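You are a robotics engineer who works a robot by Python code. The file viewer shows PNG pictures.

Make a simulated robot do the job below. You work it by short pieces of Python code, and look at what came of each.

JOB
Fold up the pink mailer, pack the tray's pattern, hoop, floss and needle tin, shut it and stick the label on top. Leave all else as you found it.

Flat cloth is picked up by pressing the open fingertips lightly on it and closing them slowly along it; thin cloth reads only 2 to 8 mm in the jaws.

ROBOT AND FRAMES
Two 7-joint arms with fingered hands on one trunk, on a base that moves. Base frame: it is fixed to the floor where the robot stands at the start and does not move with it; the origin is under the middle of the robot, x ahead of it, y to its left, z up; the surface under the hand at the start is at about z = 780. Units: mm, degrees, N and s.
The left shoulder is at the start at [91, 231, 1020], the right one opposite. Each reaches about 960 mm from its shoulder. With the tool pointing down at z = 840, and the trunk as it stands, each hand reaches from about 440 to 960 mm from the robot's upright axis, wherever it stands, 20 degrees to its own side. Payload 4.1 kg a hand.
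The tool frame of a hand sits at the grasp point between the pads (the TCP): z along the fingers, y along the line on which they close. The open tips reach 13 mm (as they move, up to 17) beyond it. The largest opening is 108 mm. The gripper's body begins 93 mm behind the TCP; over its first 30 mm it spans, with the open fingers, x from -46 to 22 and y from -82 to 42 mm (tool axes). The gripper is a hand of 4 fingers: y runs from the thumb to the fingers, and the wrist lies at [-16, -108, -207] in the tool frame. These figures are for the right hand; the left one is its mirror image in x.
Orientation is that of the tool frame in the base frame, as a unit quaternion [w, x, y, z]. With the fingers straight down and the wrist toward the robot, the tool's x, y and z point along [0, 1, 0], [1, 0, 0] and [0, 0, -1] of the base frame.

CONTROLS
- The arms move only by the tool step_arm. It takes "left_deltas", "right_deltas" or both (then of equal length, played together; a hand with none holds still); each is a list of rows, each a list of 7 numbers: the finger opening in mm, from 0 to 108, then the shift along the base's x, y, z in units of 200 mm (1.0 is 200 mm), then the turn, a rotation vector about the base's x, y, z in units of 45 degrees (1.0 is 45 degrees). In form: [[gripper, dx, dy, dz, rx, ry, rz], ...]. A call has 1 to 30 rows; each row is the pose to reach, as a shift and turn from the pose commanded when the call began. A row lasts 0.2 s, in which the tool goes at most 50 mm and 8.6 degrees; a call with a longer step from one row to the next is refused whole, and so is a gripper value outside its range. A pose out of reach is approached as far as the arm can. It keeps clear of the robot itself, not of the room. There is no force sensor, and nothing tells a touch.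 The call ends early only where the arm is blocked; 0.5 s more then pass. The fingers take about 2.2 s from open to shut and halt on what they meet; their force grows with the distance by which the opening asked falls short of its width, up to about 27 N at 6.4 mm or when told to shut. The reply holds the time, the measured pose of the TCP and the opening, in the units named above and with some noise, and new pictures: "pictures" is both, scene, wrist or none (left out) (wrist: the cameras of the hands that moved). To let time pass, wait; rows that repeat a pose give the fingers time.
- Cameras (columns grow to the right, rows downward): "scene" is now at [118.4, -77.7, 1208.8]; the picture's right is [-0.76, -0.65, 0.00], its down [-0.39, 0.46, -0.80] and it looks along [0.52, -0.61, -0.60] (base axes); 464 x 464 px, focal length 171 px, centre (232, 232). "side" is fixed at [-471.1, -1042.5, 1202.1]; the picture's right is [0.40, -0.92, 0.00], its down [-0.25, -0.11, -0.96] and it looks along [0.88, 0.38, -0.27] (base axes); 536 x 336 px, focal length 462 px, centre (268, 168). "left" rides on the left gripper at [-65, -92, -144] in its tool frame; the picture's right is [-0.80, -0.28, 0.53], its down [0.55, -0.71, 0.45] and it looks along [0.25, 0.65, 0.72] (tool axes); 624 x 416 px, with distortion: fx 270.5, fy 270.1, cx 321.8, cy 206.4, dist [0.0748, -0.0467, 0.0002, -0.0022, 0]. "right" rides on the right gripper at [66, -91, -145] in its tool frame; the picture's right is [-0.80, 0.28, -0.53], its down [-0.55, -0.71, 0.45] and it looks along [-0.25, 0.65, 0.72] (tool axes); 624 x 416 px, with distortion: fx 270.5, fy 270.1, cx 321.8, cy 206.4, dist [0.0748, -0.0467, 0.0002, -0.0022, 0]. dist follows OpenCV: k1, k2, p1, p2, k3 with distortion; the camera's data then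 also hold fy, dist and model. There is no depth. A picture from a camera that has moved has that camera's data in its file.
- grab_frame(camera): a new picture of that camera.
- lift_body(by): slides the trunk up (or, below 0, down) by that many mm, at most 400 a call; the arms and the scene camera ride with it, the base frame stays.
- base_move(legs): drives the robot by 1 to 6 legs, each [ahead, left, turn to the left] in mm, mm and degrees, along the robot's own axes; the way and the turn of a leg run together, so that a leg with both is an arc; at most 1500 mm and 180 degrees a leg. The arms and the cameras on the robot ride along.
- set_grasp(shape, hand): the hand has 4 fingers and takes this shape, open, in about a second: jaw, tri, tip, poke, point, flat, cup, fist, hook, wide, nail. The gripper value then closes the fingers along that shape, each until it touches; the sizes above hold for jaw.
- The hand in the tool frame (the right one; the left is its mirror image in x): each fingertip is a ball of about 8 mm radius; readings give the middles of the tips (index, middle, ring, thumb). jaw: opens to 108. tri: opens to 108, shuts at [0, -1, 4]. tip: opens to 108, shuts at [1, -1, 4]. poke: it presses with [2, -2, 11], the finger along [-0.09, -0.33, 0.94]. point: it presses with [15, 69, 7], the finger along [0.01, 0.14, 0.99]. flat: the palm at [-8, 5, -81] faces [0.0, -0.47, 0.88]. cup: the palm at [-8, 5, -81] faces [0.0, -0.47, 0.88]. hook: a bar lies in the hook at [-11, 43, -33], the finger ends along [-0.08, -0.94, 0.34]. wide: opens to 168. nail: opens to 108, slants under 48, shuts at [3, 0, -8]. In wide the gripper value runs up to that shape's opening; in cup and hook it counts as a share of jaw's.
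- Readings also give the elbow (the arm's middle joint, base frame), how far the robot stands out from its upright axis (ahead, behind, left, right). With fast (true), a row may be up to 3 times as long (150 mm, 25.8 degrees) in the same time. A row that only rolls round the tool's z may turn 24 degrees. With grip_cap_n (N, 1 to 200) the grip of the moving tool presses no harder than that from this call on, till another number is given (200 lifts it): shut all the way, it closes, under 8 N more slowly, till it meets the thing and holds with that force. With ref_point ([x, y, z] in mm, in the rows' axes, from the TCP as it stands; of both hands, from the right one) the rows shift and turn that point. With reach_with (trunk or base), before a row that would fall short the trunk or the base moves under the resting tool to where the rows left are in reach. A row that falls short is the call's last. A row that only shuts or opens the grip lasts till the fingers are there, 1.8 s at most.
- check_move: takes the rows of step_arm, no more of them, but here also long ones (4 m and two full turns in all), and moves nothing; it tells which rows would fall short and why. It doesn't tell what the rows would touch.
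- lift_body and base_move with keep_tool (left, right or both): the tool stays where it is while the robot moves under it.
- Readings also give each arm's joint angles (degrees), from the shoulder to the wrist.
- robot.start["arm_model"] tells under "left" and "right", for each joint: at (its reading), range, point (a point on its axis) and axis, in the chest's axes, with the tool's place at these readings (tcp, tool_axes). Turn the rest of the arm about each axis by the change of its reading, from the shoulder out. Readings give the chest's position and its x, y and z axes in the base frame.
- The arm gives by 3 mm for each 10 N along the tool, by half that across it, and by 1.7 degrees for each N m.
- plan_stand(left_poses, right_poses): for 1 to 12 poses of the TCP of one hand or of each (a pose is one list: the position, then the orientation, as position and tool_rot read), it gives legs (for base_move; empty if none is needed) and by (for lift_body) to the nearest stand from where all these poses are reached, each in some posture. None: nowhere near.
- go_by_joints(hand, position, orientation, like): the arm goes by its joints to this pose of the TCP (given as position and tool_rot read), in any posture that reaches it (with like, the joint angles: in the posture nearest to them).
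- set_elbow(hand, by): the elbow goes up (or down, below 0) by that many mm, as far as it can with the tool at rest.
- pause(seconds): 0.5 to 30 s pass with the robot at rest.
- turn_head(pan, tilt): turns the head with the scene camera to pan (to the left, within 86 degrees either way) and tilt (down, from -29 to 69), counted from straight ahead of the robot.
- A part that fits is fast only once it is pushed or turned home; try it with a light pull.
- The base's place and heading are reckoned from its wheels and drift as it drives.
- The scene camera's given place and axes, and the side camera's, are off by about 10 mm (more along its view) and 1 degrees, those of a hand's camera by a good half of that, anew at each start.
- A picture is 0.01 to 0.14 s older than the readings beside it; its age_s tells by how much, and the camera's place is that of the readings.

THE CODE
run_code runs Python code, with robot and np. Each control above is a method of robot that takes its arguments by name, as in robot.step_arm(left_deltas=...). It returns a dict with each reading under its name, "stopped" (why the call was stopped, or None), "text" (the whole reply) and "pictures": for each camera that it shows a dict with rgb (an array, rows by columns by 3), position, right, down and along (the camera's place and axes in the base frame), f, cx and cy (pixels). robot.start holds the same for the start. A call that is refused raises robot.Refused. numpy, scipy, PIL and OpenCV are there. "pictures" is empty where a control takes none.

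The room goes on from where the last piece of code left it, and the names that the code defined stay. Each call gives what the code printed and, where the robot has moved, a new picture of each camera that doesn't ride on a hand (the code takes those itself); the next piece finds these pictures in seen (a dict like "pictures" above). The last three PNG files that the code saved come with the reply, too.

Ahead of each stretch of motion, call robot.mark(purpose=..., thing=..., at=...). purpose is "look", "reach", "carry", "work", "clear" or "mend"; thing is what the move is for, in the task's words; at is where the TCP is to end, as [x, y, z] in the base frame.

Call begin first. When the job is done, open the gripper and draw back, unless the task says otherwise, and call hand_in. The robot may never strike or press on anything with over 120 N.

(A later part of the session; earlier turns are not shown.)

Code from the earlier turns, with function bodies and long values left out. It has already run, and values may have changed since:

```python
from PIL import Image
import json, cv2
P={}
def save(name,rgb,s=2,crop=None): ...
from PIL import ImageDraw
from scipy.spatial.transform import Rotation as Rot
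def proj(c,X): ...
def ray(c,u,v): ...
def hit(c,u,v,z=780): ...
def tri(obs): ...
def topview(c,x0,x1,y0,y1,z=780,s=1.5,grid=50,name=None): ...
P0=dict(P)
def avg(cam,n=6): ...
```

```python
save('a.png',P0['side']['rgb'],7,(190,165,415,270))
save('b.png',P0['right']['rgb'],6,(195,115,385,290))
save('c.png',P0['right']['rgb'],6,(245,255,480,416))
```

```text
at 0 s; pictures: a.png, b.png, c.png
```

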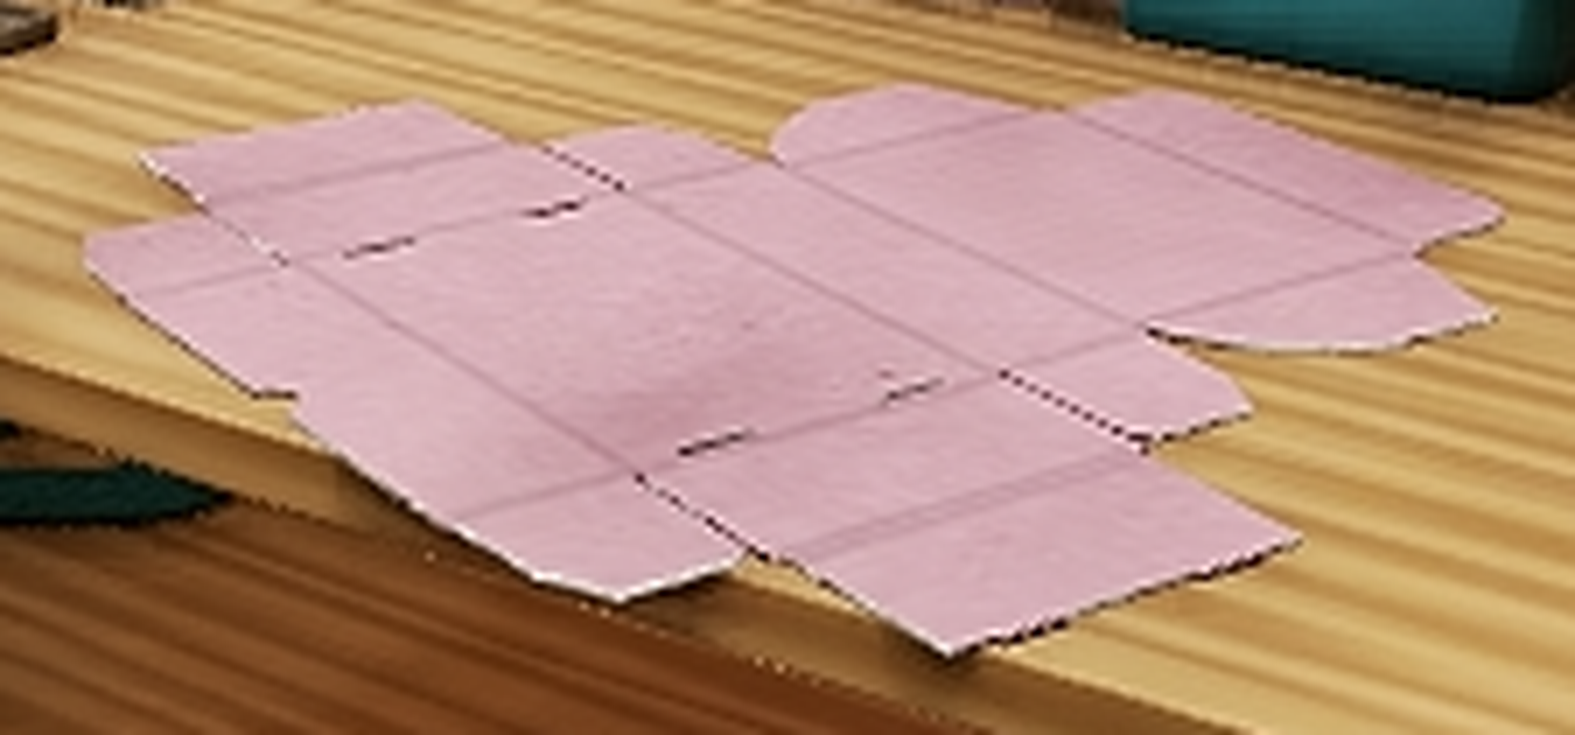

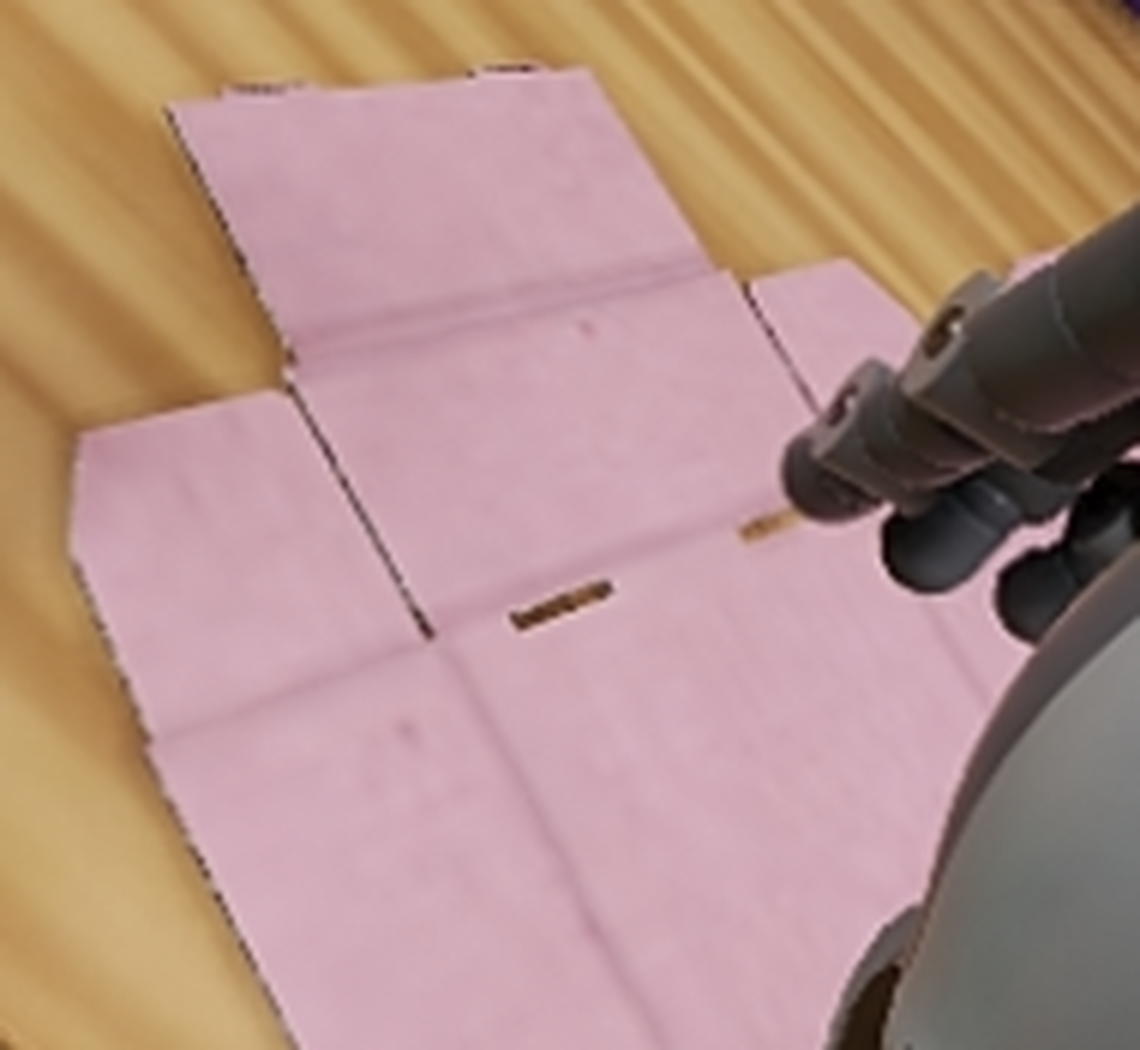

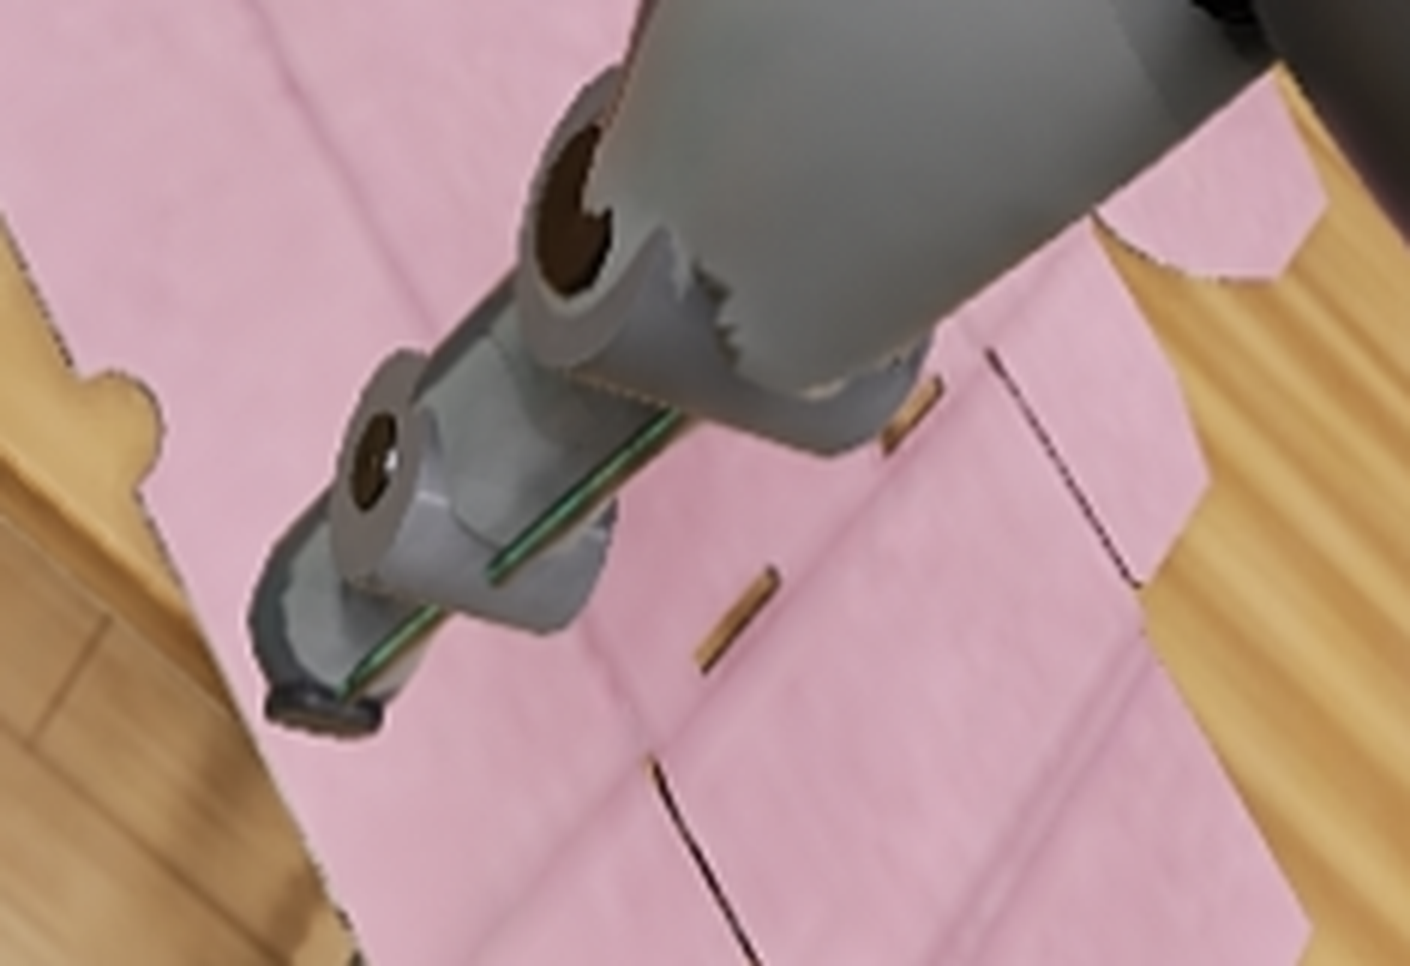

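```python
np.set_printoptions(precision=1,suppress=True,linewidth=160)
def cb(u,v): return (195+u/6,115+v/6)
def cc(u,v): return (245+u/6,255+v/6)
def ca(u,v): return (190+u/7,165+v/7)
ptsR=dict(FL=cb(432,637),FR=cc(652,762),BR=cc(988,350),iL1=cb(170,103),iL2=cb(590,68),sL1=cb(285,345),sL2=cb(710,255),oL1=cb(290,372),oL2=cb(735,270),
 eFL1=cb(278,388),eFL2=cb(80,435),eFL3=cb(70,545),eFL4=cb(150,745),sl1=cb(515,622),sl2=cb(610,588),sl3=cb(742,535),eBL1=cb(748,285),eBL2=cb(850,258),
 eBR1=cc(1140,585),eBR2=cc(1208,480),eBR3=cc(1175,375),eBR4=cc(1092,215),wR1=cc(1280,275),wR2=cc(1327,200),n1=cc(78,372),n2=cc(138,488),iR2=cc(1310,930),sr1=cc(703,668),sr2=cc(773,572),sr3=cc(888,450),sr4=cc(938,382),tab1=cb(225,88),tab2=cb(300,82),tab3=cb(470,67),tab4=cb(540,62))
ptsS=dict(FL=ca(287,264),FR=ca(638,478),BR=ca(998,372),BL=ca(625,189),iL1=ca(140,156),iL2=ca(412,98),iR1=ca(945,655),iR2=ca(1300,540),eBR1=ca(1145,440),eBR2=ca(1252,408),eBR4=ca(1140,328),eBL4=ca(780,164),wR2=ca(1497,317),wR3=ca(1412,255),wL3=ca(1055,110),wL2=ca(910,84),fL=ca(1160,88),fR=ca(1503,215),eFL2=ca(85,237),eFR2=ca(620,600),eFR1=ca(745,555),eFR3=ca(535,575))
for nm,pts,cam in [('R',ptsR,P0['right']),('S',ptsS,P0['side'])]:
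    W={k:hit(cam,*v,z=782)[:2] for k,v in pts.items()}
    ex=(W['FR']-W['FL']); wid=np.linalg.norm(ex); ex/=wid; ey=np.array([-ex[1],ex[0]])
    o=(W['FR']+W['FL'])/2
    print(nm,'origin',o,'heading',np.degrees(np.arctan2(ey[1],ey[0])),wid)
    for k,v in W.items(): print('  ',k,v,np.array([(v-o)@ex,(v-o)@ey]))
```

```text
R origin [ 468.4 -597.3] heading -34.174420824817986 223.81767627559913
   FL [ 531.3 -504.7] [-111.9    0. ]
   FR [ 405.5 -689.9] [111.9   0. ]
   BR [ 528.4 -771.1] [110.1 147.2]
   iL1 [ 620.7 -388.1] [-258.7    8.5]
   iL2 [ 729.6 -463.5] [-257.4  141. ]
   sL1 [ 578. -442.] [-190.1    3.4]
   sL2 [ 693.8 -521. ] [-189.7  143.6]
   oL1 [ 572.2 -446.4] [-183.1    1.1]
   oL2 [ 695.1 -529.6] [-183.3  149.5]
   eFL1 [ 566.4 -446.4] [-179.9   -3.7]
   eFL2 [ 527.9 -420.7] [-179.6  -50. ]
   eFL3 [ 504.6 -432.7] [-156.5  -62.5]
   eFL4 [ 476.  -467.4] [-111.8  -66.7]
   sl1 [ 546.8 -519.8] [-108.2   21.4]
   sl2 [ 570.6 -536.8] [-107.4   50.6]
   sl3 [ 609.8 -563.1] [-107.8   97.8]
   eBL1 [ 693.1 -535.1] [-177.7  151. ]
   eBL2 [ 732.4 -561. ] [-178.4  198. ]
   eBR1 [ 493.7 -827.2] [176.  150.1]
   eBR2 [ 531.1 -853.2] [176.4 195.6]
   eBR3 [ 554.5 -840.7] [153. 208.]
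   eBR4 [ 586.  -807.1] [107.5 215.1]
   wR1 [ 608.1 -887.3] [161.5 278.5]
   wR2 [ 647.1 -912.4] [160.3 324.8]
   n1 [ 419.4 -548.5] [-12.9 -68. ]
   n2 [ 406.8 -567.9] [ 10.3 -67.5]
   iR2 [ 439.2 -886.4] [255.6 138.2]
   sr1 [ 425.6 -698.4] [107.6  21.4]
   sr2 [ 450.2 -712.7] [105.7  49.7]
   sr3 [ 489.4 -741.4] [107.4  98.3]
   sr4 [ 512.4 -755.2] [105.9 125.1]
   tab1 [ 635.5 -394.6] [-261.6   24.4]
   tab2 [ 652.8 -406.4] [-261.5   45.3]
   tab3 [ 697.5 -436.7] [-261.5   99.3]
   tab4 [ 717.8 -451.1] [-261.1  124.2]
S origin [ 474.2 -593.8] heading -33.69542395703002 233.89565800017093
   FL [ 539.1 -496.5] [-116.9    0. ]
   FR [ 409.4 -691.1] [116.9   0. ]
   BR [ 541.5 -771.4] [110.4 154.5]
   BL [ 670.7 -580.2] [-120.4  155.9]
   iL1 [ 629.6 -379.8] [-264.3   10.5]
   iL2 [ 747.8 -447.8] [-273.3  146.6]
   iR1 [ 330.9 -815.9] [264.2   3.9]
   iR2 [ 446.9 -892.8] [263.9 143.2]
   eBR1 [ 503.6 -831.6] [181.6 156.3]
   eBR2 [ 544.5 -858.1] [180.9 205.1]
   eBR4 [ 602.  -806.4] [106.  224.2]
   eBL4 [ 725.6 -626.7] [-112.2  227.4]
   wR2 [ 664.  -921.6] [167.4 339.7]
   wR3 [ 718.1 -882.9] [105.3 363.3]
   wL3 [ 843.3 -711.2] [-107.1  372.1]
   wL2 [ 855.2 -641.9] [-171.4  343.7]
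   fL [ 893.6 -745.4] [-106.6  433. ]
   fR [ 779.  -908.3] [ 92.5 428. ]
   eFL2 [ 534.7 -411.1] [-185.6  -51.1]
   eFR2 [ 326.6 -718.8] [185.9 -53.5]
   eFR1 [ 369.7 -741.8] [181.1  -4.9]
   eFR3 [ 331.9 -689.4] [158.5 -65.4]
at 0 s; pictures: none, as the robot has not moved
```

```python
import time, os
print(os.cpu_count())
AM=robot.start['arm_model']
def rodr(a,t):
    K=np.array([[0,-a[2],a[1]],[a[2],0,-a[0]],[-a[1],a[0],0]]); return np.eye(3)+np.sin(t)*K+(1-np.cos(t))*K@K
class Arm:
    def __init__(s,h):
        m=AM[h]; s.q0=np.array(m['at']); s.rng=np.array(m['range']); s.p=np.array(m['point']); s.a=np.array(m['axis']); s.a/=np.linalg.norm(s.a,axis=1)[:,None]
        s.t=np.array(m['tcp']); s.R=Rot.from_matrix(np.array(m['tool_axes']).T).as_matrix()
    def fk(s,q):
        R=np.eye(3); t=np.zeros(3); Ps=[];As=[]
        for i in range(7):
            Ps.append(R@s.p[i]+t); As.append(R@s.a[i])
            Ri=rodr(s.a[i],np.radians(q[i]-s.q0[i])); t=t+R@(s.p[i]-Ri@s.p[i]); R=R@Ri
        return R@s.t+t,R@s.R,np.array(Ps),np.array(As)
    def ik(s,p,R,q,it=60,center=0.05):
        q=np.array(q,float); mid=s.rng.mean(1); half=(s.rng[:,1]-s.rng[:,0])/2
        for k in range(it):
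            t,Rc,Ps,As=s.fk(q)
            e=np.r_[(p-t)/300,Rot.from_matrix(R@Rc.T).as_rotvec()]
            n=np.linalg.norm(e)
            if n>0.4: e*=0.4/n
            J=np.vstack([np.cross(As,t-Ps).T/300,As.T])
            Ji=J.T@np.linalg.inv(J@J.T+1e-3*np.eye(6))
            x=(q-mid)/half
            dq=Ji@e+(np.eye(7)-Ji@J)@(-center*4*x**5)*(k<it-8)
            q=np.clip(q+np.degrees(dq),s.rng[:,0]+2,s.rng[:,1]-2)
            if n<1e-3 and center==0: break
        t,Rc,Ps,As=s.fk(q)
        return q,np.linalg.norm(p-t)+300*np.linalg.norm(Rot.from_matrix(R@Rc.T).as_rotvec()),Ps
ARM={h:Arm(h) for h in ['left','right']}
for h in ARM:
    t,R,Ps,As=ARM[h].fk(ARM[h].q0); print(h,np.linalg.norm(Ps[3]-Ps[1]),np.linalg.norm(Ps[5]-Ps[3]), R.T@(Ps[5]-t), R.T@(Ps[6]-t), R.T@(Ps[4]-t))
    print(ARM[h].fk(np.array([0,0,0,2,0,0,0.]))[2])
def unit(v): v=np.array(v,float); return v/np.linalg.norm(v)
def RZY(z,y):
    z=unit(z); y=np.array(y,float); y=unit(y-(y@z)*z); return np.column_stack([np.cross(y,z),y,z])
def Rx(a): return rodr(np.array([1.,0,0]),np.radians(a))
def Ry(a): return rodr(np.array([0,1.,0]),np.radians(a))
def Rz(a): return rodr(np.array([0,0,1.]),np.radians(a))
R0=RZY([0,0,-1],[0,1,0])   # mailer frame: fingers down, wrist to the robot
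poses={
 'Rlift':('right',[100,-20,30],Rz(20)@Rx(45)@R0),
 'Rpinch':('right',[40,0,50],R0),
 'Rwing':('right',[140,300,60],RZY([-.85,0,-.5],[.5,0,-.85])),
 'Rback':('right',[110,40,80],RZY([-.87,0,-.5],[0,1,0])),
 'Rside0':('right',[230,74,40],RZY([-.85,0,-.5],[.5,0,-.85])),
 'Rside0b':('right',[230,74,40],Rz(90)@Rx(45)@R0),
 'Rside1':('right',[105,74,25],Rz(90)@R0),
 'Rside1b':('right',[105,74,25],Rz(-90)@R0),
 'Rear':('right',[150,170,35],R0),
 'Rflap':('right',[0,148,270],R0),
 'Rflap2':('right',[0,148,270],Rx(45)@R0),
 'Rpin':('right',[30,90,10],Rz(70)@R0),
}
rng=np.random.default_rng(0)
def tochest(p,R,D,lift,side=0):
    A=np.array([[0,1,0],[-1,0,0],[0,0,1.]])
    return A@np.array(p,float)+[D-3,side,780-994-lift],A@R
def best(h,p,R,n=5):
    a=ARM[h]; out=[]
    seeds=[[30,40,-30,90,-30,30,60],[20,70,-60,100,0,30,130],[50,30,0,80,0,0,0],[40,60,-50,90,-80,60,-60],[40,60,-50,90,60,-40,0]]
    for sd in seeds[:n]:
        q,e,Ps=a.ik(p,R,sd,40)
        if e<3: out.append((np.min(np.minimum(q-a.rng[:,0],a.rng[:,1]-q)),q,Ps[3]))
    return max(out,key=lambda x:x[0]) if out else None
t0=time.time()
for D,lift in [(520,100),(520,250),(600,100),(600,250)]:
    print('D',D,'lift',lift)
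    for k,(h,p,R) in poses.items():
        b=best(h,*tochest(p,R,D,lift))
        print('  ',k,None if b is None else (round(b[0]),b[1].round(),(b[2]+[0,0,994+lift]).round()))
print(time.time()-t0)
```

```text
2
left 384.17143308684473 332.0139304306372 [  16.2 -108.3 -206.9] [  16.1  -75.1 -163. ] [ 246.  -134.6 -240.8]
[[  66.8  167.8    0.2]
 [  66.7  241.4    0. ]
 [  67.1  241.1 -114.8]
 [  99.5  240.6 -382.7]
 [  72.1  240.3 -489.5]
 [  80.6  305.1 -713.9]
 [  82.6  304.9 -769. ]]
right 384.1754937525297 336.387425448693 [ -16.2 -108.2 -207. ] [ -16.2  -75.1 -163.1] [  -1.4 -321.  -302.6]
[[  66.8 -163.5    0.9]
 [  66.8 -237.1    1.1]
 [  67.2 -237.3 -113.8]
 [  99.6 -237.8 -381.7]
 [  72.2 -238.1 -488.4]
 [  80.8 -303.7 -712.6]
 [  82.8 -303.8 -767.6]]
D 520 lift 100
   Rlift (12, array([ 12.,  47., -60., 132., -45., -53.,  80.]), array([ 163., -493.,  824.]))
   Rpinch (25, array([  95.,   43.,  -93.,  119., -126.,   76.,  -75.]), array([ 446., -352., 1186.]))
   Rwing (27, array([ 73.,  27., -45.,  41.,  84., -88., 112.]), array([ 459., -302., 1041.]))
   Rback (33, array([  41.,   70.,  -56.,  111., -106.,   13., -111.]), array([ 261., -564., 1014.]))
   Rside0 (46, array([ 55.,  69., -62.,  88., -75.,  69., -65.]), array([ 306., -545., 1057.]))
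   Rside0b (48, array([ 50.,  65., -79.,  76.,   1.,  67.,  58.]), array([ 304., -537., 1013.]))
   Rside1 (57, array([ 75.,  55., -89.,  86., -53.,  46., 115.]), array([ 398., -458., 1098.]))
   Rside1b (23, array([ 100.,   28., -110.,   79.,  -85.,   92.,  -25.]), array([ 465., -256., 1187.]))
   Rear (43, array([  83.,   53.,  -87.,   92., -121.,   57., -111.]), array([ 415., -431., 1139.]))
   Rflap (41, array([ 109.,   42.,  -85.,   83.,  -99.,   74., -113.]), array([ 426., -320., 1280.]))
   Rflap2 (24, array([ 46.,   1., -34., 114., -29., -88.,  39.]), array([ 361., -185.,  842.]))
   Rpin (35, array([ 57.,  43., -60., 109.,  70., -58.,   3.]), array([ 395., -422.,  976.]))
D 520 lift 250
   Rlift (39, array([-11.,  24., -35., 105., -74., -15.,  89.]), array([  15., -373.,  889.]))
   Rpinch (23, array([ 56.,  37., -91., 121.,  16., -87., 105.]), array([ 391., -392., 1084.]))
   Rwing None
   Rback (48, array([  47.,   62.,  -83.,   96., -107.,  -10., -113.]), array([ 300., -529., 1135.]))
   Rside0 (54, array([ 44.,  58., -63.,  77., -82.,  61., -74.]), array([ 305., -519., 1120.]))
   Rside0b (38, array([ 43.,  48., -81.,  51.,  -1.,  77.,  48.]), array([ 319., -474., 1065.]))
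   Rside1 (61, array([ 51.,  43., -67.,  72., -74.,  53., 111.]), array([ 370., -432., 1090.]))
   Rside1b (26, array([  83.,   21., -108.,   67.,  -98.,   89.,  -25.]), array([ 469., -241., 1210.]))
   Rear (48, array([ 52.,  42., -76.,  96.,  25., -63.,  80.]), array([ 372., -428., 1088.]))
   Rflap (48, array([  99.,   38.,  -90.,   88., -112.,   67., -101.]), array([ 452., -316., 1356.]))
   Rflap2 (36, array([ 35.,  13., -50., 108., -35., -77.,  63.]), array([ 318., -276.,  950.]))
   Rpin (48, array([ 46.,  35., -64.,  96.,  61., -49.,  -7.]), array([ 363., -394., 1042.]))
D 600 lift 100
   Rlift (22, array([ 22.,  47., -59., 122., -38., -49.,  84.]), array([ 221., -487.,  845.]))
   Rpinch (39, array([  92.,   43.,  -91.,  105., -123.,   69.,  -88.]), array([ 447., -358., 1172.]))
   Rwing None
   Rback (34, array([  37.,   57.,  -44.,   96.,  -87.,   24., -138.]), array([ 285., -522.,  946.]))
   Rside0 (42, array([ 62.,  60., -65.,  69., -73.,  73., -74.]), array([ 358., -499., 1051.]))
   Rside0b (36, array([ 57.,  52., -83.,  51.,   3.,  79.,  61.]), array([ 366., -472.,  996.]))
   Rside1 (59, array([ 75.,  46., -85.,  66., -49.,  56., 107.]), array([ 426., -411., 1074.]))
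   Rside1b (21, array([  97.,   24., -108.,   59.,  -88.,   94.,  -40.]), array([ 471., -232., 1156.]))
   Rear (52, array([ 74.,  46., -82.,  92.,  48., -61.,  75.]), array([ 425., -412., 1071.]))
   Rflap (46, array([ 115.,   38., -101.,   89.,   82.,  -61.,   80.]), array([ 424., -283., 1300.]))
   Rflap2 (32, array([ 57.,  17., -44., 102., -15., -83.,  60.]), array([ 420., -267.,  920.]))
   Rpin (53, array([ 62.,  37., -59.,  91.,  78., -58., -11.]), array([ 421., -379.,  989.]))
D 600 lift 250
   Rlift (46, array([ -0.,  23., -35.,  96., -66., -15.,  87.]), array([  92., -368.,  885.]))
   Rpinch (35, array([ 62.,  36., -91., 109.,  23., -76., 102.]), array([ 413., -378., 1116.]))
   Rwing None
   Rback (47, array([ 32.,  51., -64.,  97.,  21.,  -5., 105.]), array([ 270., -498., 1042.]))
   Rside0 (50, array([ 51.,  49., -65.,  57., -77.,  65., -84.]), array([ 358., -466., 1115.]))
   Rside0b None
   Rside1 (54, array([ 54.,  35., -57.,  75.,  93., -61., -54.]), array([ 396., -381., 1084.]))
   Rside1b (26, array([  81.,   15., -103.,   44., -100.,   89.,  -41.]), array([ 463., -207., 1183.]))
   Rear (59, array([ 59.,  36., -79.,  78.,  34., -53.,  74.]), array([ 408., -381., 1108.]))
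   Rflap (54, array([  97.,   33.,  -89.,   69., -108.,   61., -116.]), array([ 462., -288., 1335.]))
   Rflap2 (39, array([ 44.,  16., -50.,  95., -29., -70.,  70.]), array([ 362., -280.,  991.]))
   Rpin (54, array([ 59.,  31., -72.,  77.,  80., -41., -20.]), array([ 415., -351., 1097.]))
3.6985349655151367
at 0 s; pictures: none, as the robot has not moved
```

```python
ST={'last':robot.start}
def q2R(q): return Rot.from_quat([q[1],q[2],q[3],q[0]]).as_matrix()
def R2q(R): x=Rot.from_matrix(R).as_quat(); return [x[3],x[0],x[1],x[2]]
def meas(h,r=None):
    r=r or ST['last']; return np.array(r[h+'_position'],float),q2R(r[h+'_tool_rot'])
r=robot.grab_frame(camera='scene'); print(r.keys())
th=np.radians(-34.0); tgt=np.array([468.4,-597.3])-550*np.array([np.cos(th),np.sin(th)])
al=(th/2)/np.sin(th/2)*(Rz(17)[:2,:2]@tgt); print(tgt,al)
robot.mark(purpose='reach',thing='pink mailer',at=[485,-735,1064])
r=robot.lift_body(by=150); print(r['stopped'])
r=robot.base_move(legs=[[float(al[0]),float(al[1]),-34.0]]); print(r['text'])
r=robot.turn_head(pan=0,tilt=45); ST['last']=r
P1={c:avg(c,3) for c in ['left','right','scene','side']}
save('a.png',P1['left']['rgb'],2); save('b.png',P1['right']['rgb'],2)
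```

```text
dict_keys(['stopped', 'text', 'taken', 'pictures'])
[  12.4 -289.7] [  98.  -277.5]
None
time_s: 5.2
left_position: [516.2, -732.7, 1063.6]
left_tool_rot: [-0.002, 0.872, 0.489, 0.0]
left_finger_gap: 107.7
left_shape: jaw
left_fingertips: [[-9.1, 60.8, 3.7], [9.5, 62.4, 4.4], [28.2, 61.6, -0.2], [7.0, -61.2, 1.7]]
left_joint angles: [107.5, 25.7, -79.1, 73.9, -105.7, 79.1, -106.7]
left_elbow: [518.0, -338.6, 1294.7]
right_position: [102.0, -960.3, 1098.6]
right_tool_rot: [-0.001, 0.872, 0.489, 0.001]
right_finger_gap: 107.7
right_shape: jaw
right_fingertips: [[8.9, 61.1, 4.3], [-10.2, 62.7, 4.0], [-28.5, 62.0, -0.1], [-7.0, -61.3, 2.5]]
right_joint angles: [22.7, 147.1, -55.7, 118.0, -14.4, 24.4, 137.3]
right_elbow: [-221.6, -697.4, 1446.4]
trunk travel left (down, up): [-650.0, 290.0]
robot x, y, heading: [16.7, -288.9, -31.3]
stands out: [738.0, 289.0, 309.0, 650.0]
chest position: [17.9, -294.8, 1142.5]
chest axes: [[0.8539, -0.5204, -0.0031], [0.5204, 0.8539, 0.0017], [0.0018, -0.003, 1.0]]
head pan, tilt: [-49.3, 36.9]
at 7 s; pictures: scene, side, a.png, b.png
```

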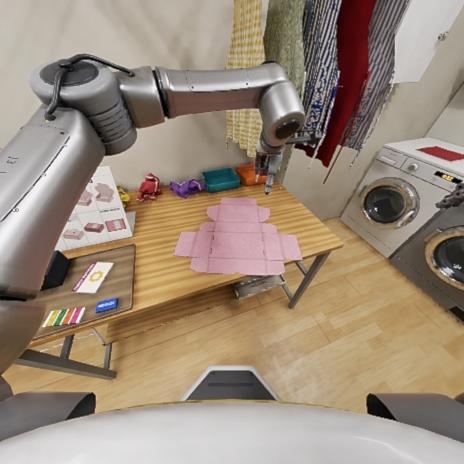

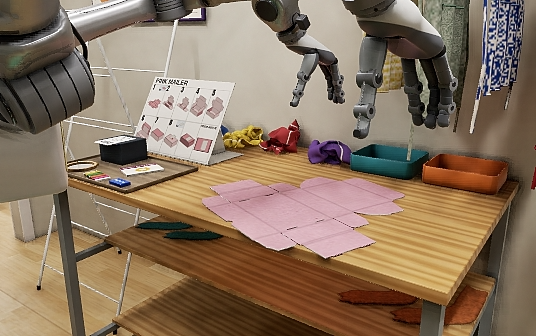

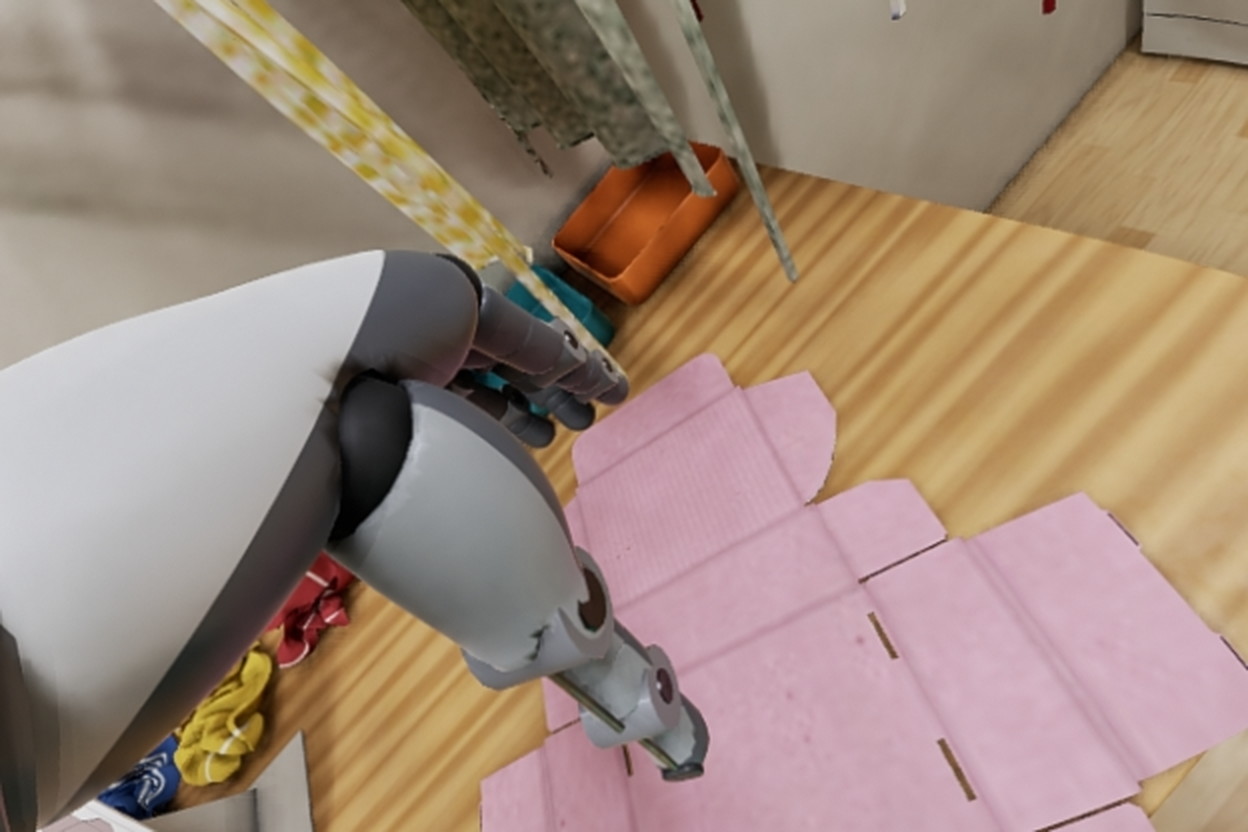

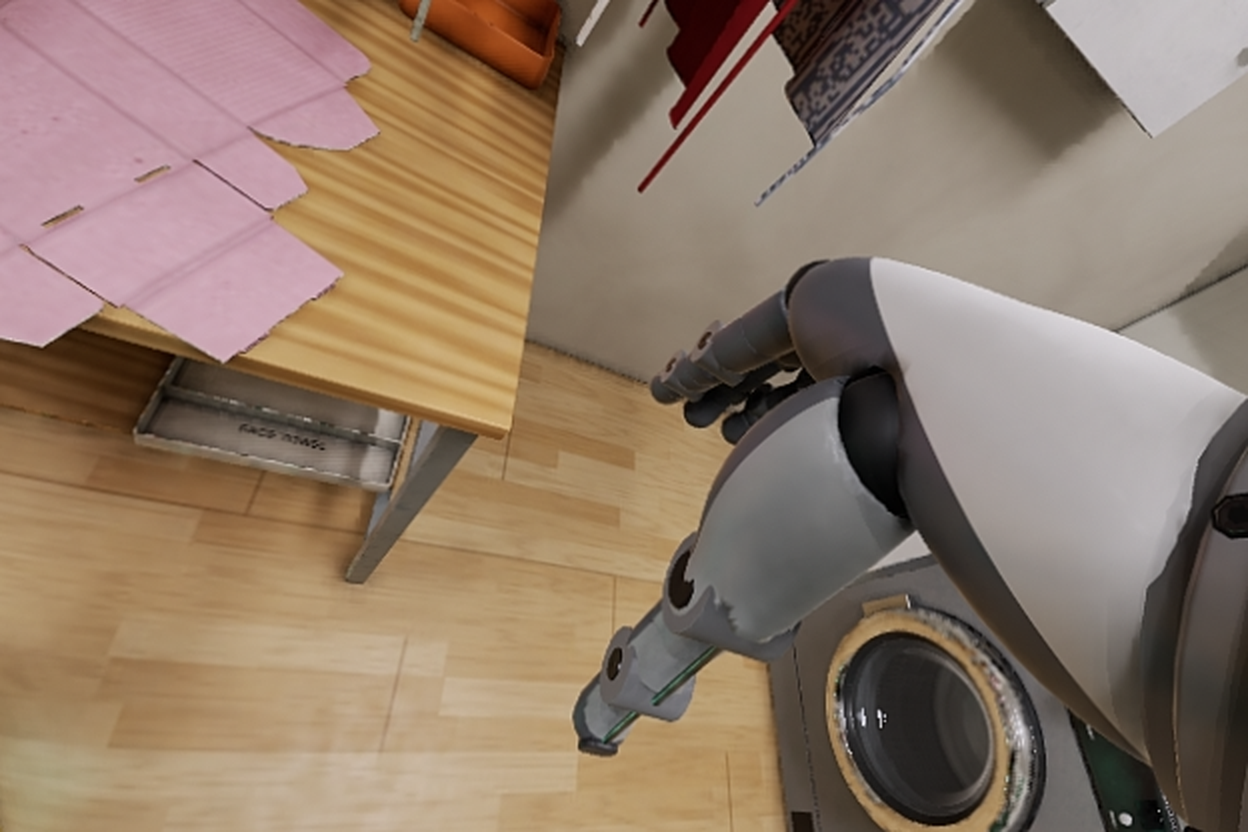

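```python
print(tri([(P1['side'],409,160),(P1['left'],396.5,140.5)]))
print(tri([(P1['side'],409,160),(P1['right'],207.5,20)]))
print(tri([(P1['side'],455,131),(P1['left'],354,97)]))
print(tri([(P1['side'],358.5,128),(P1['left'],310,185)]))
print(tri([(P1['side'],472,132),(P1['right'],290,22)]))
save('a.png',P1['scene']['rgb'],5,(130,0,400,300))
save('b.png',P1['left']['rgb'],4,(230,165,624,416))
save('c.png',P1['right']['rgb'],6,(0,0,230,200))
print(P1['scene'])if False else None
```

```text
(array([ 626.4, -924.8,  920.4]), [array([-1.2,  0.9]), array([-0.1, -2.5])])
(array([ 603.1, -928.5,  927.6]), [array([-0.7,  0.4]), array([ 1. , -0.3])])
(array([ 742.3, -998.7,  955.3]), [array([-9.4,  8.4]), array([ -1.9, -20. ])])
(array([ 653.1, -797.9,  984.6]), [array([-0.,  0.]), array([-0., -0.])])
(array([  577.5, -1052.6,  1006. ]), [array([-1.4,  1.4]), array([ 1.9, -1.2])])
at 7 s; pictures: a.png, b.png, c.png
```

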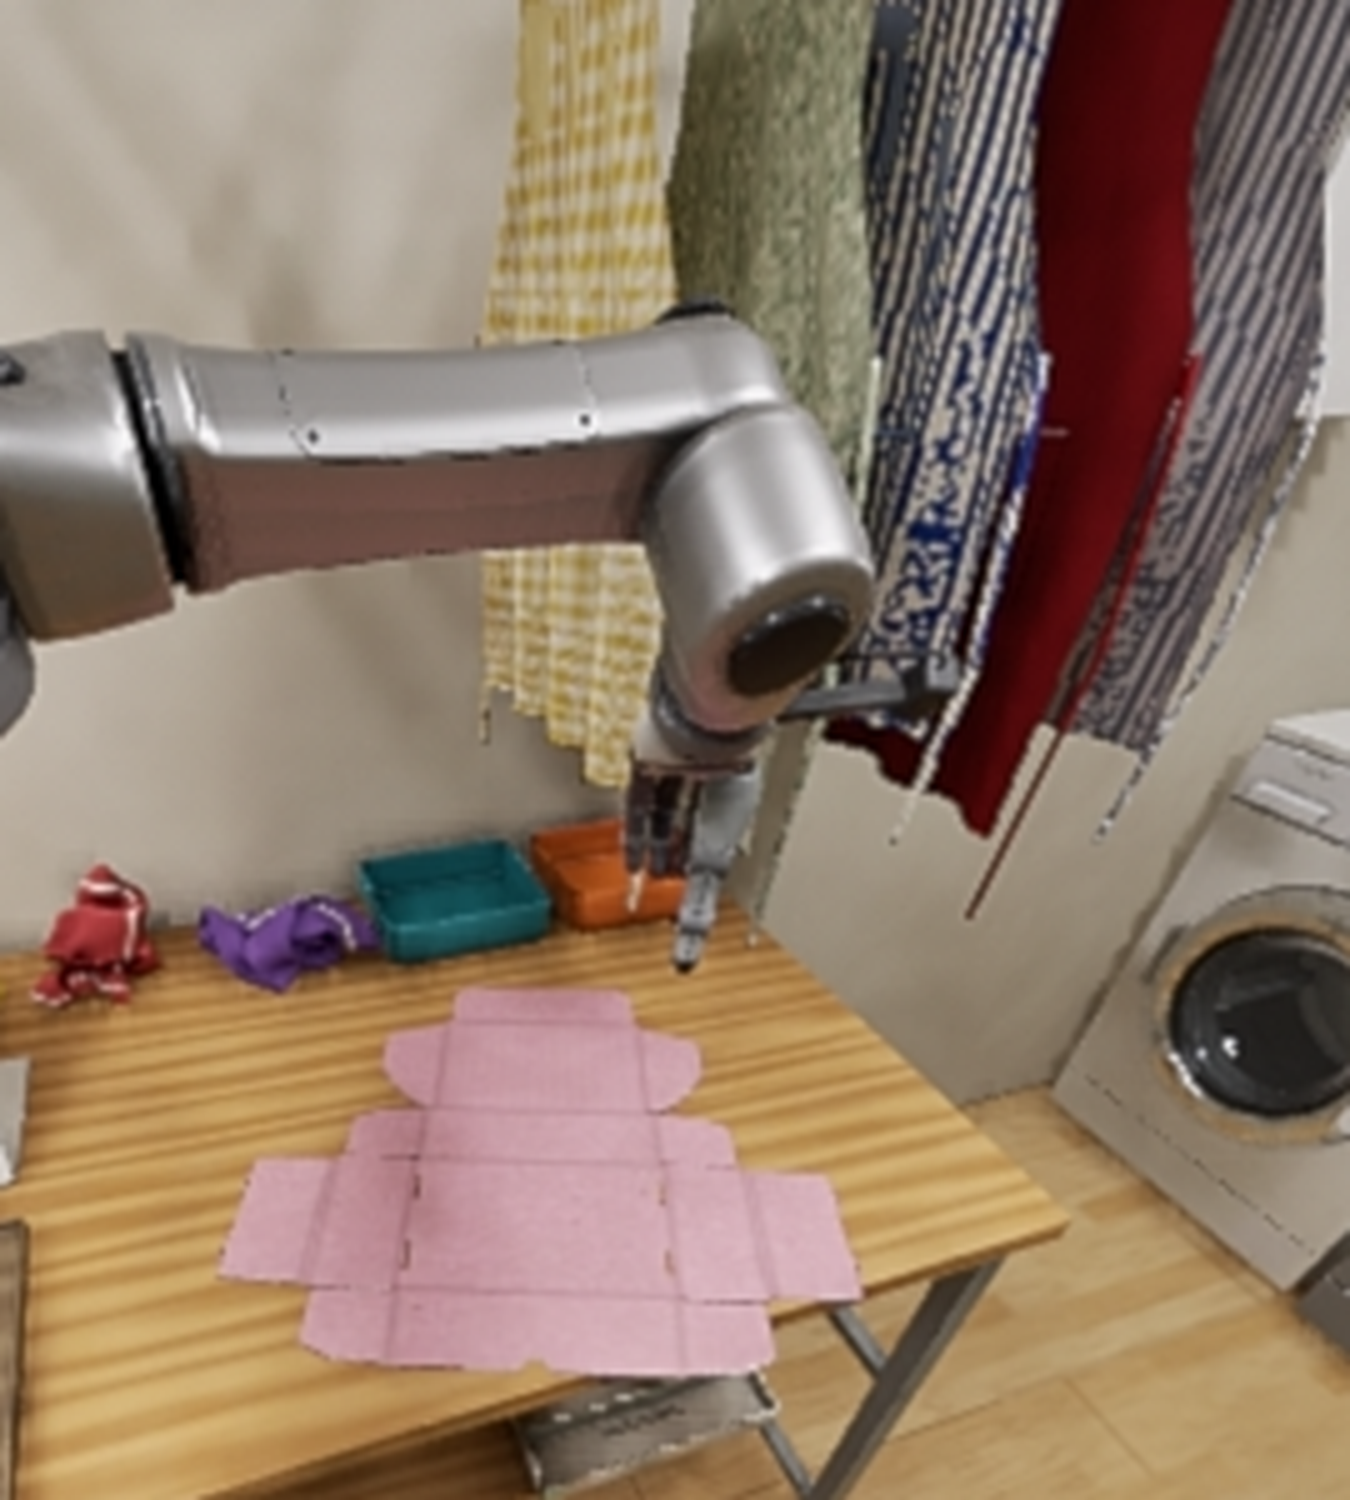

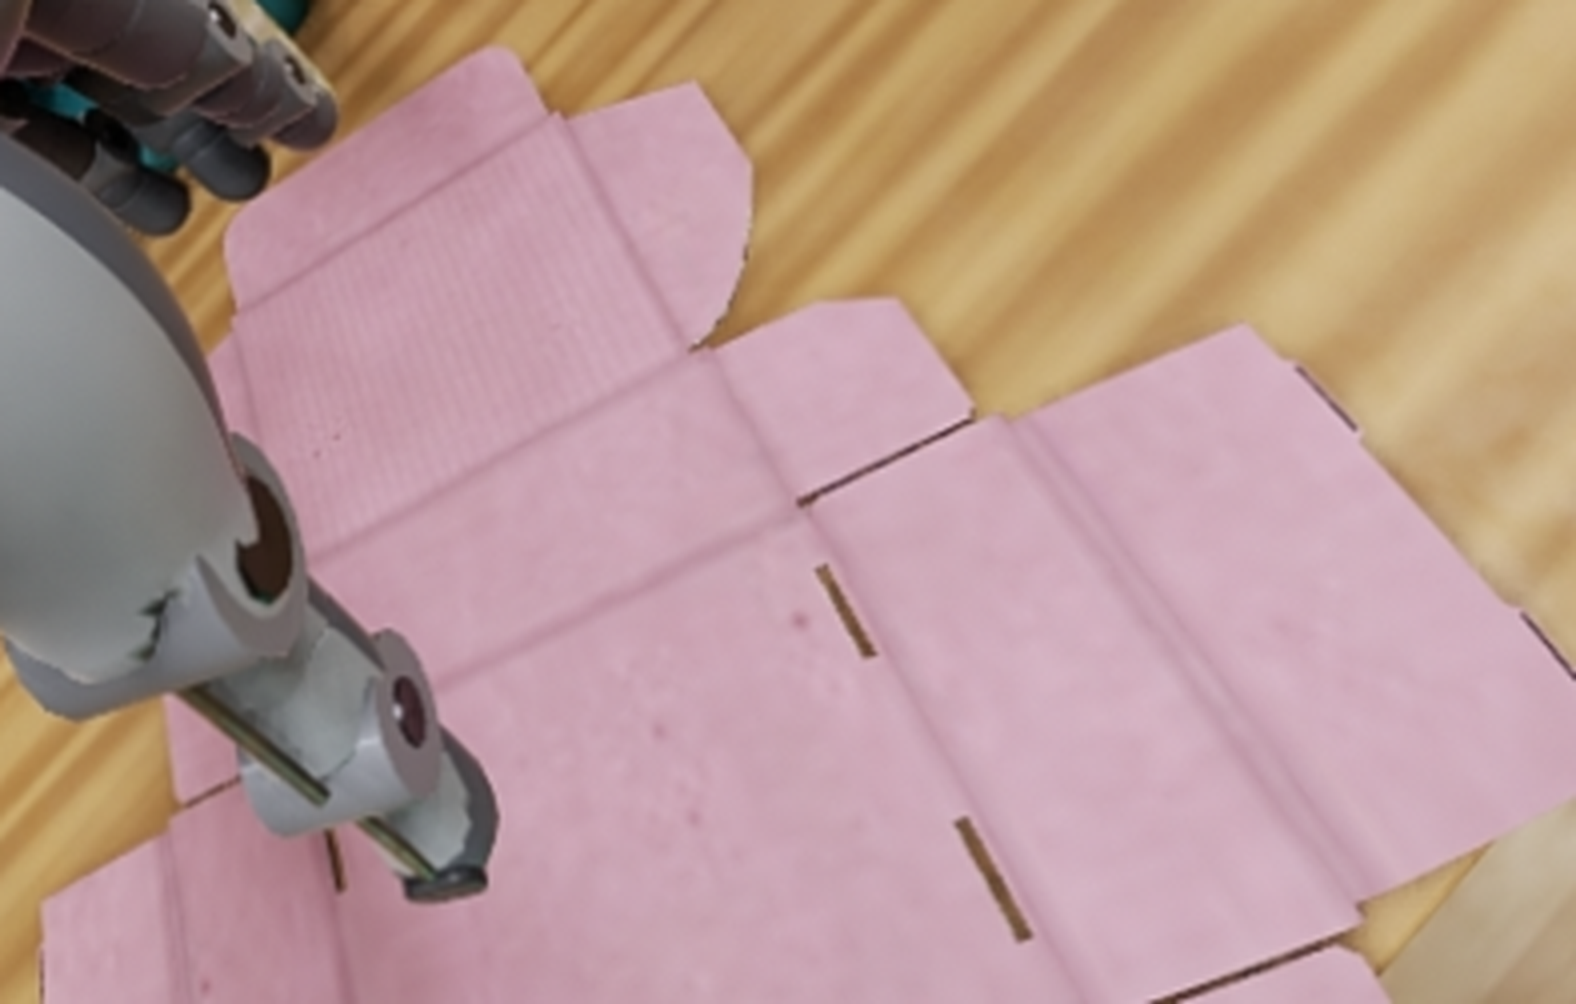

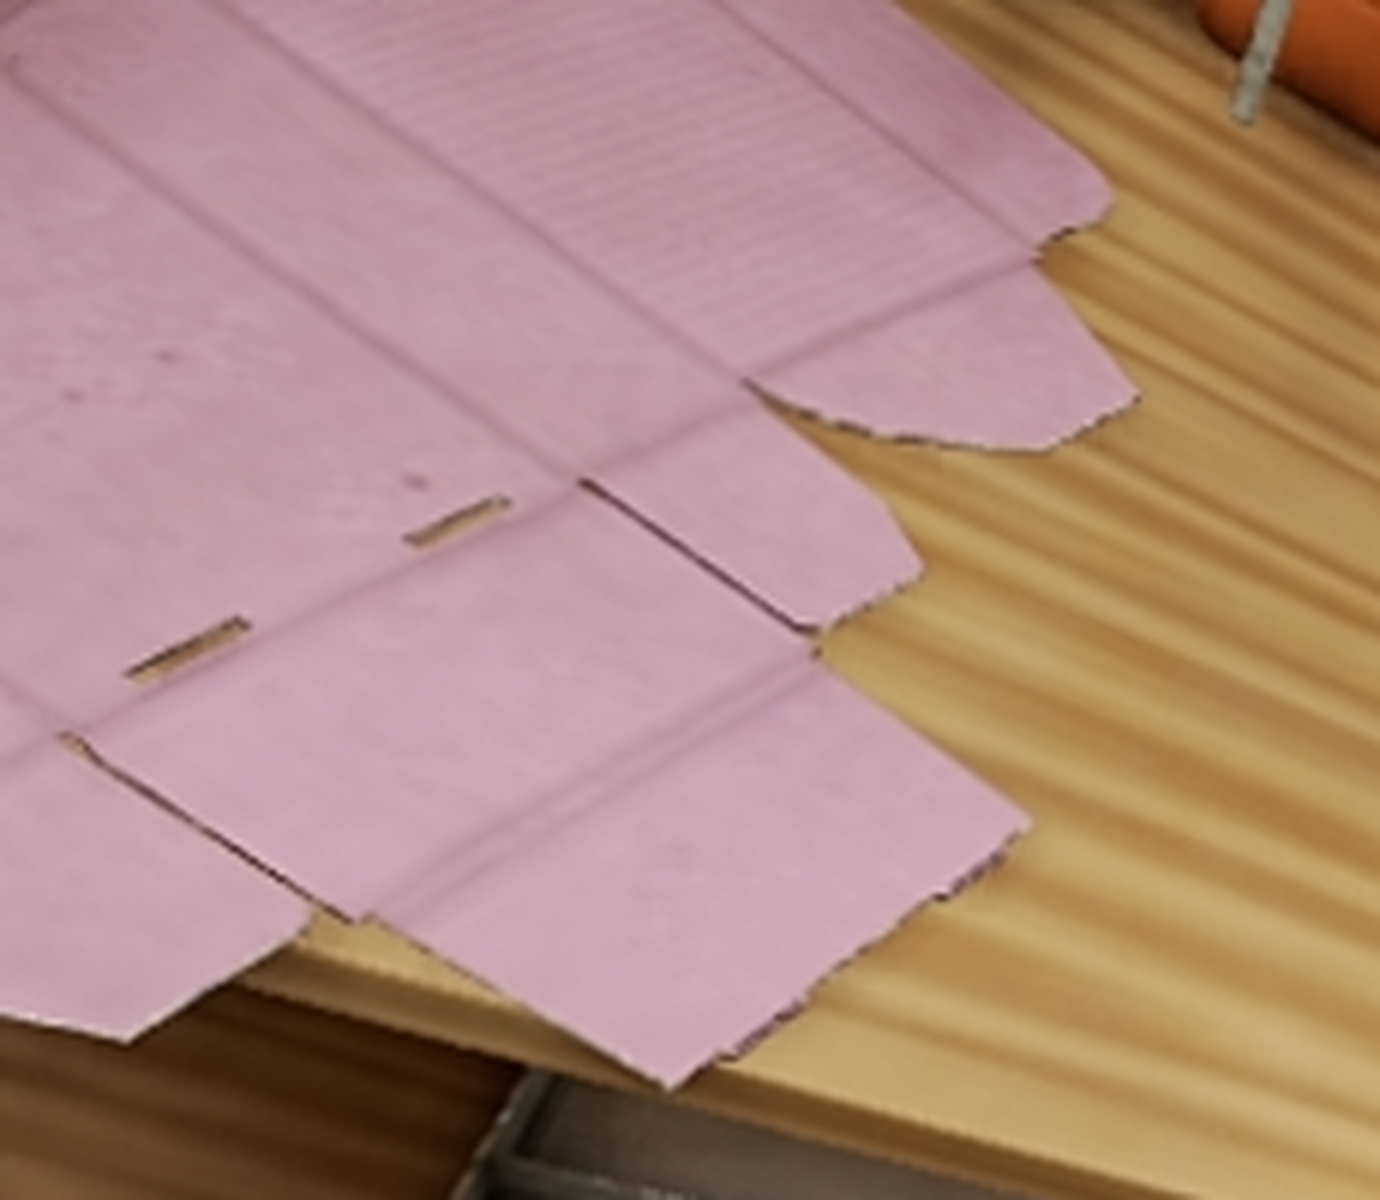

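```python
print(tri([(P1['side'],358.5,128),(P1['scene'],257,181.6)]))
print(tri([(P1['side'],409,160),(P1['scene'],280.4,189)]))
def overlay(c,items,s=2,crop=None,name=None):
    im=Image.fromarray(c['rgb']); o=np.zeros(2)
    if crop: im=im.crop(crop); o=np.array(crop[:2])
    im=im.resize((int(im.width*s),int(im.height*s)),Image.LANCZOS); d=ImageDraw.Draw(im,'RGBA')
    for kind,X,col,*rest in items:
        if kind=='line':
            X=np.asarray(X,float)
            XX=np.concatenate([np.linspace(X[i],X[i+1],6) for i in range(len(X)-1)])
            uv=(proj(c,XX)-o)*s
            for a,b in zip(uv[:-1],uv[1:]):
                if np.abs(a).max()<4000 and np.abs(b).max()<4000: d.line([tuple(a),tuple(b)],fill=col,width=1)
        elif kind=='ball':
            X=np.asarray(X,float); rr=rest[0]; v=X-c['position']; n=unit(v); a=unit(np.cross(n,[0.1,0.2,1])); b=np.cross(n,a)
            T=np.linspace(0,2*np.pi,25); uv=(proj(c,X+rr*(np.outer(np.cos(T),a)+np.outer(np.sin(T),b)))-o)*s
            if np.abs(uv).max()<4000: d.line([tuple(p) for p in uv],fill=col,width=1)
    if name: im.save(name)
    return im
def tips(h,r=None):
    r=r or ST['last']; p,R=meas(h,r); return p+np.array(r[h+'_fingertips'])@R.T
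overlay(P1['left'],[('ball',t,(0,255,0),8) for t in tips('left')],5,(220,150,400,410),'a.png')
overlay(P1['right'],[('ball',t,(0,255,0),8) for t in tips('right')],5,(250,150,430,410),'b.png')
```

```text
(array([ 646.8, -799.4,  985.9]), [array([ 0., -0.]), array([-0.,  0.])])
(array([ 625.4, -927.3,  922.4]), [array([-0.1,  0.2]), array([ 0. , -0.1])])
at 7 s; pictures: a.png, b.png
```

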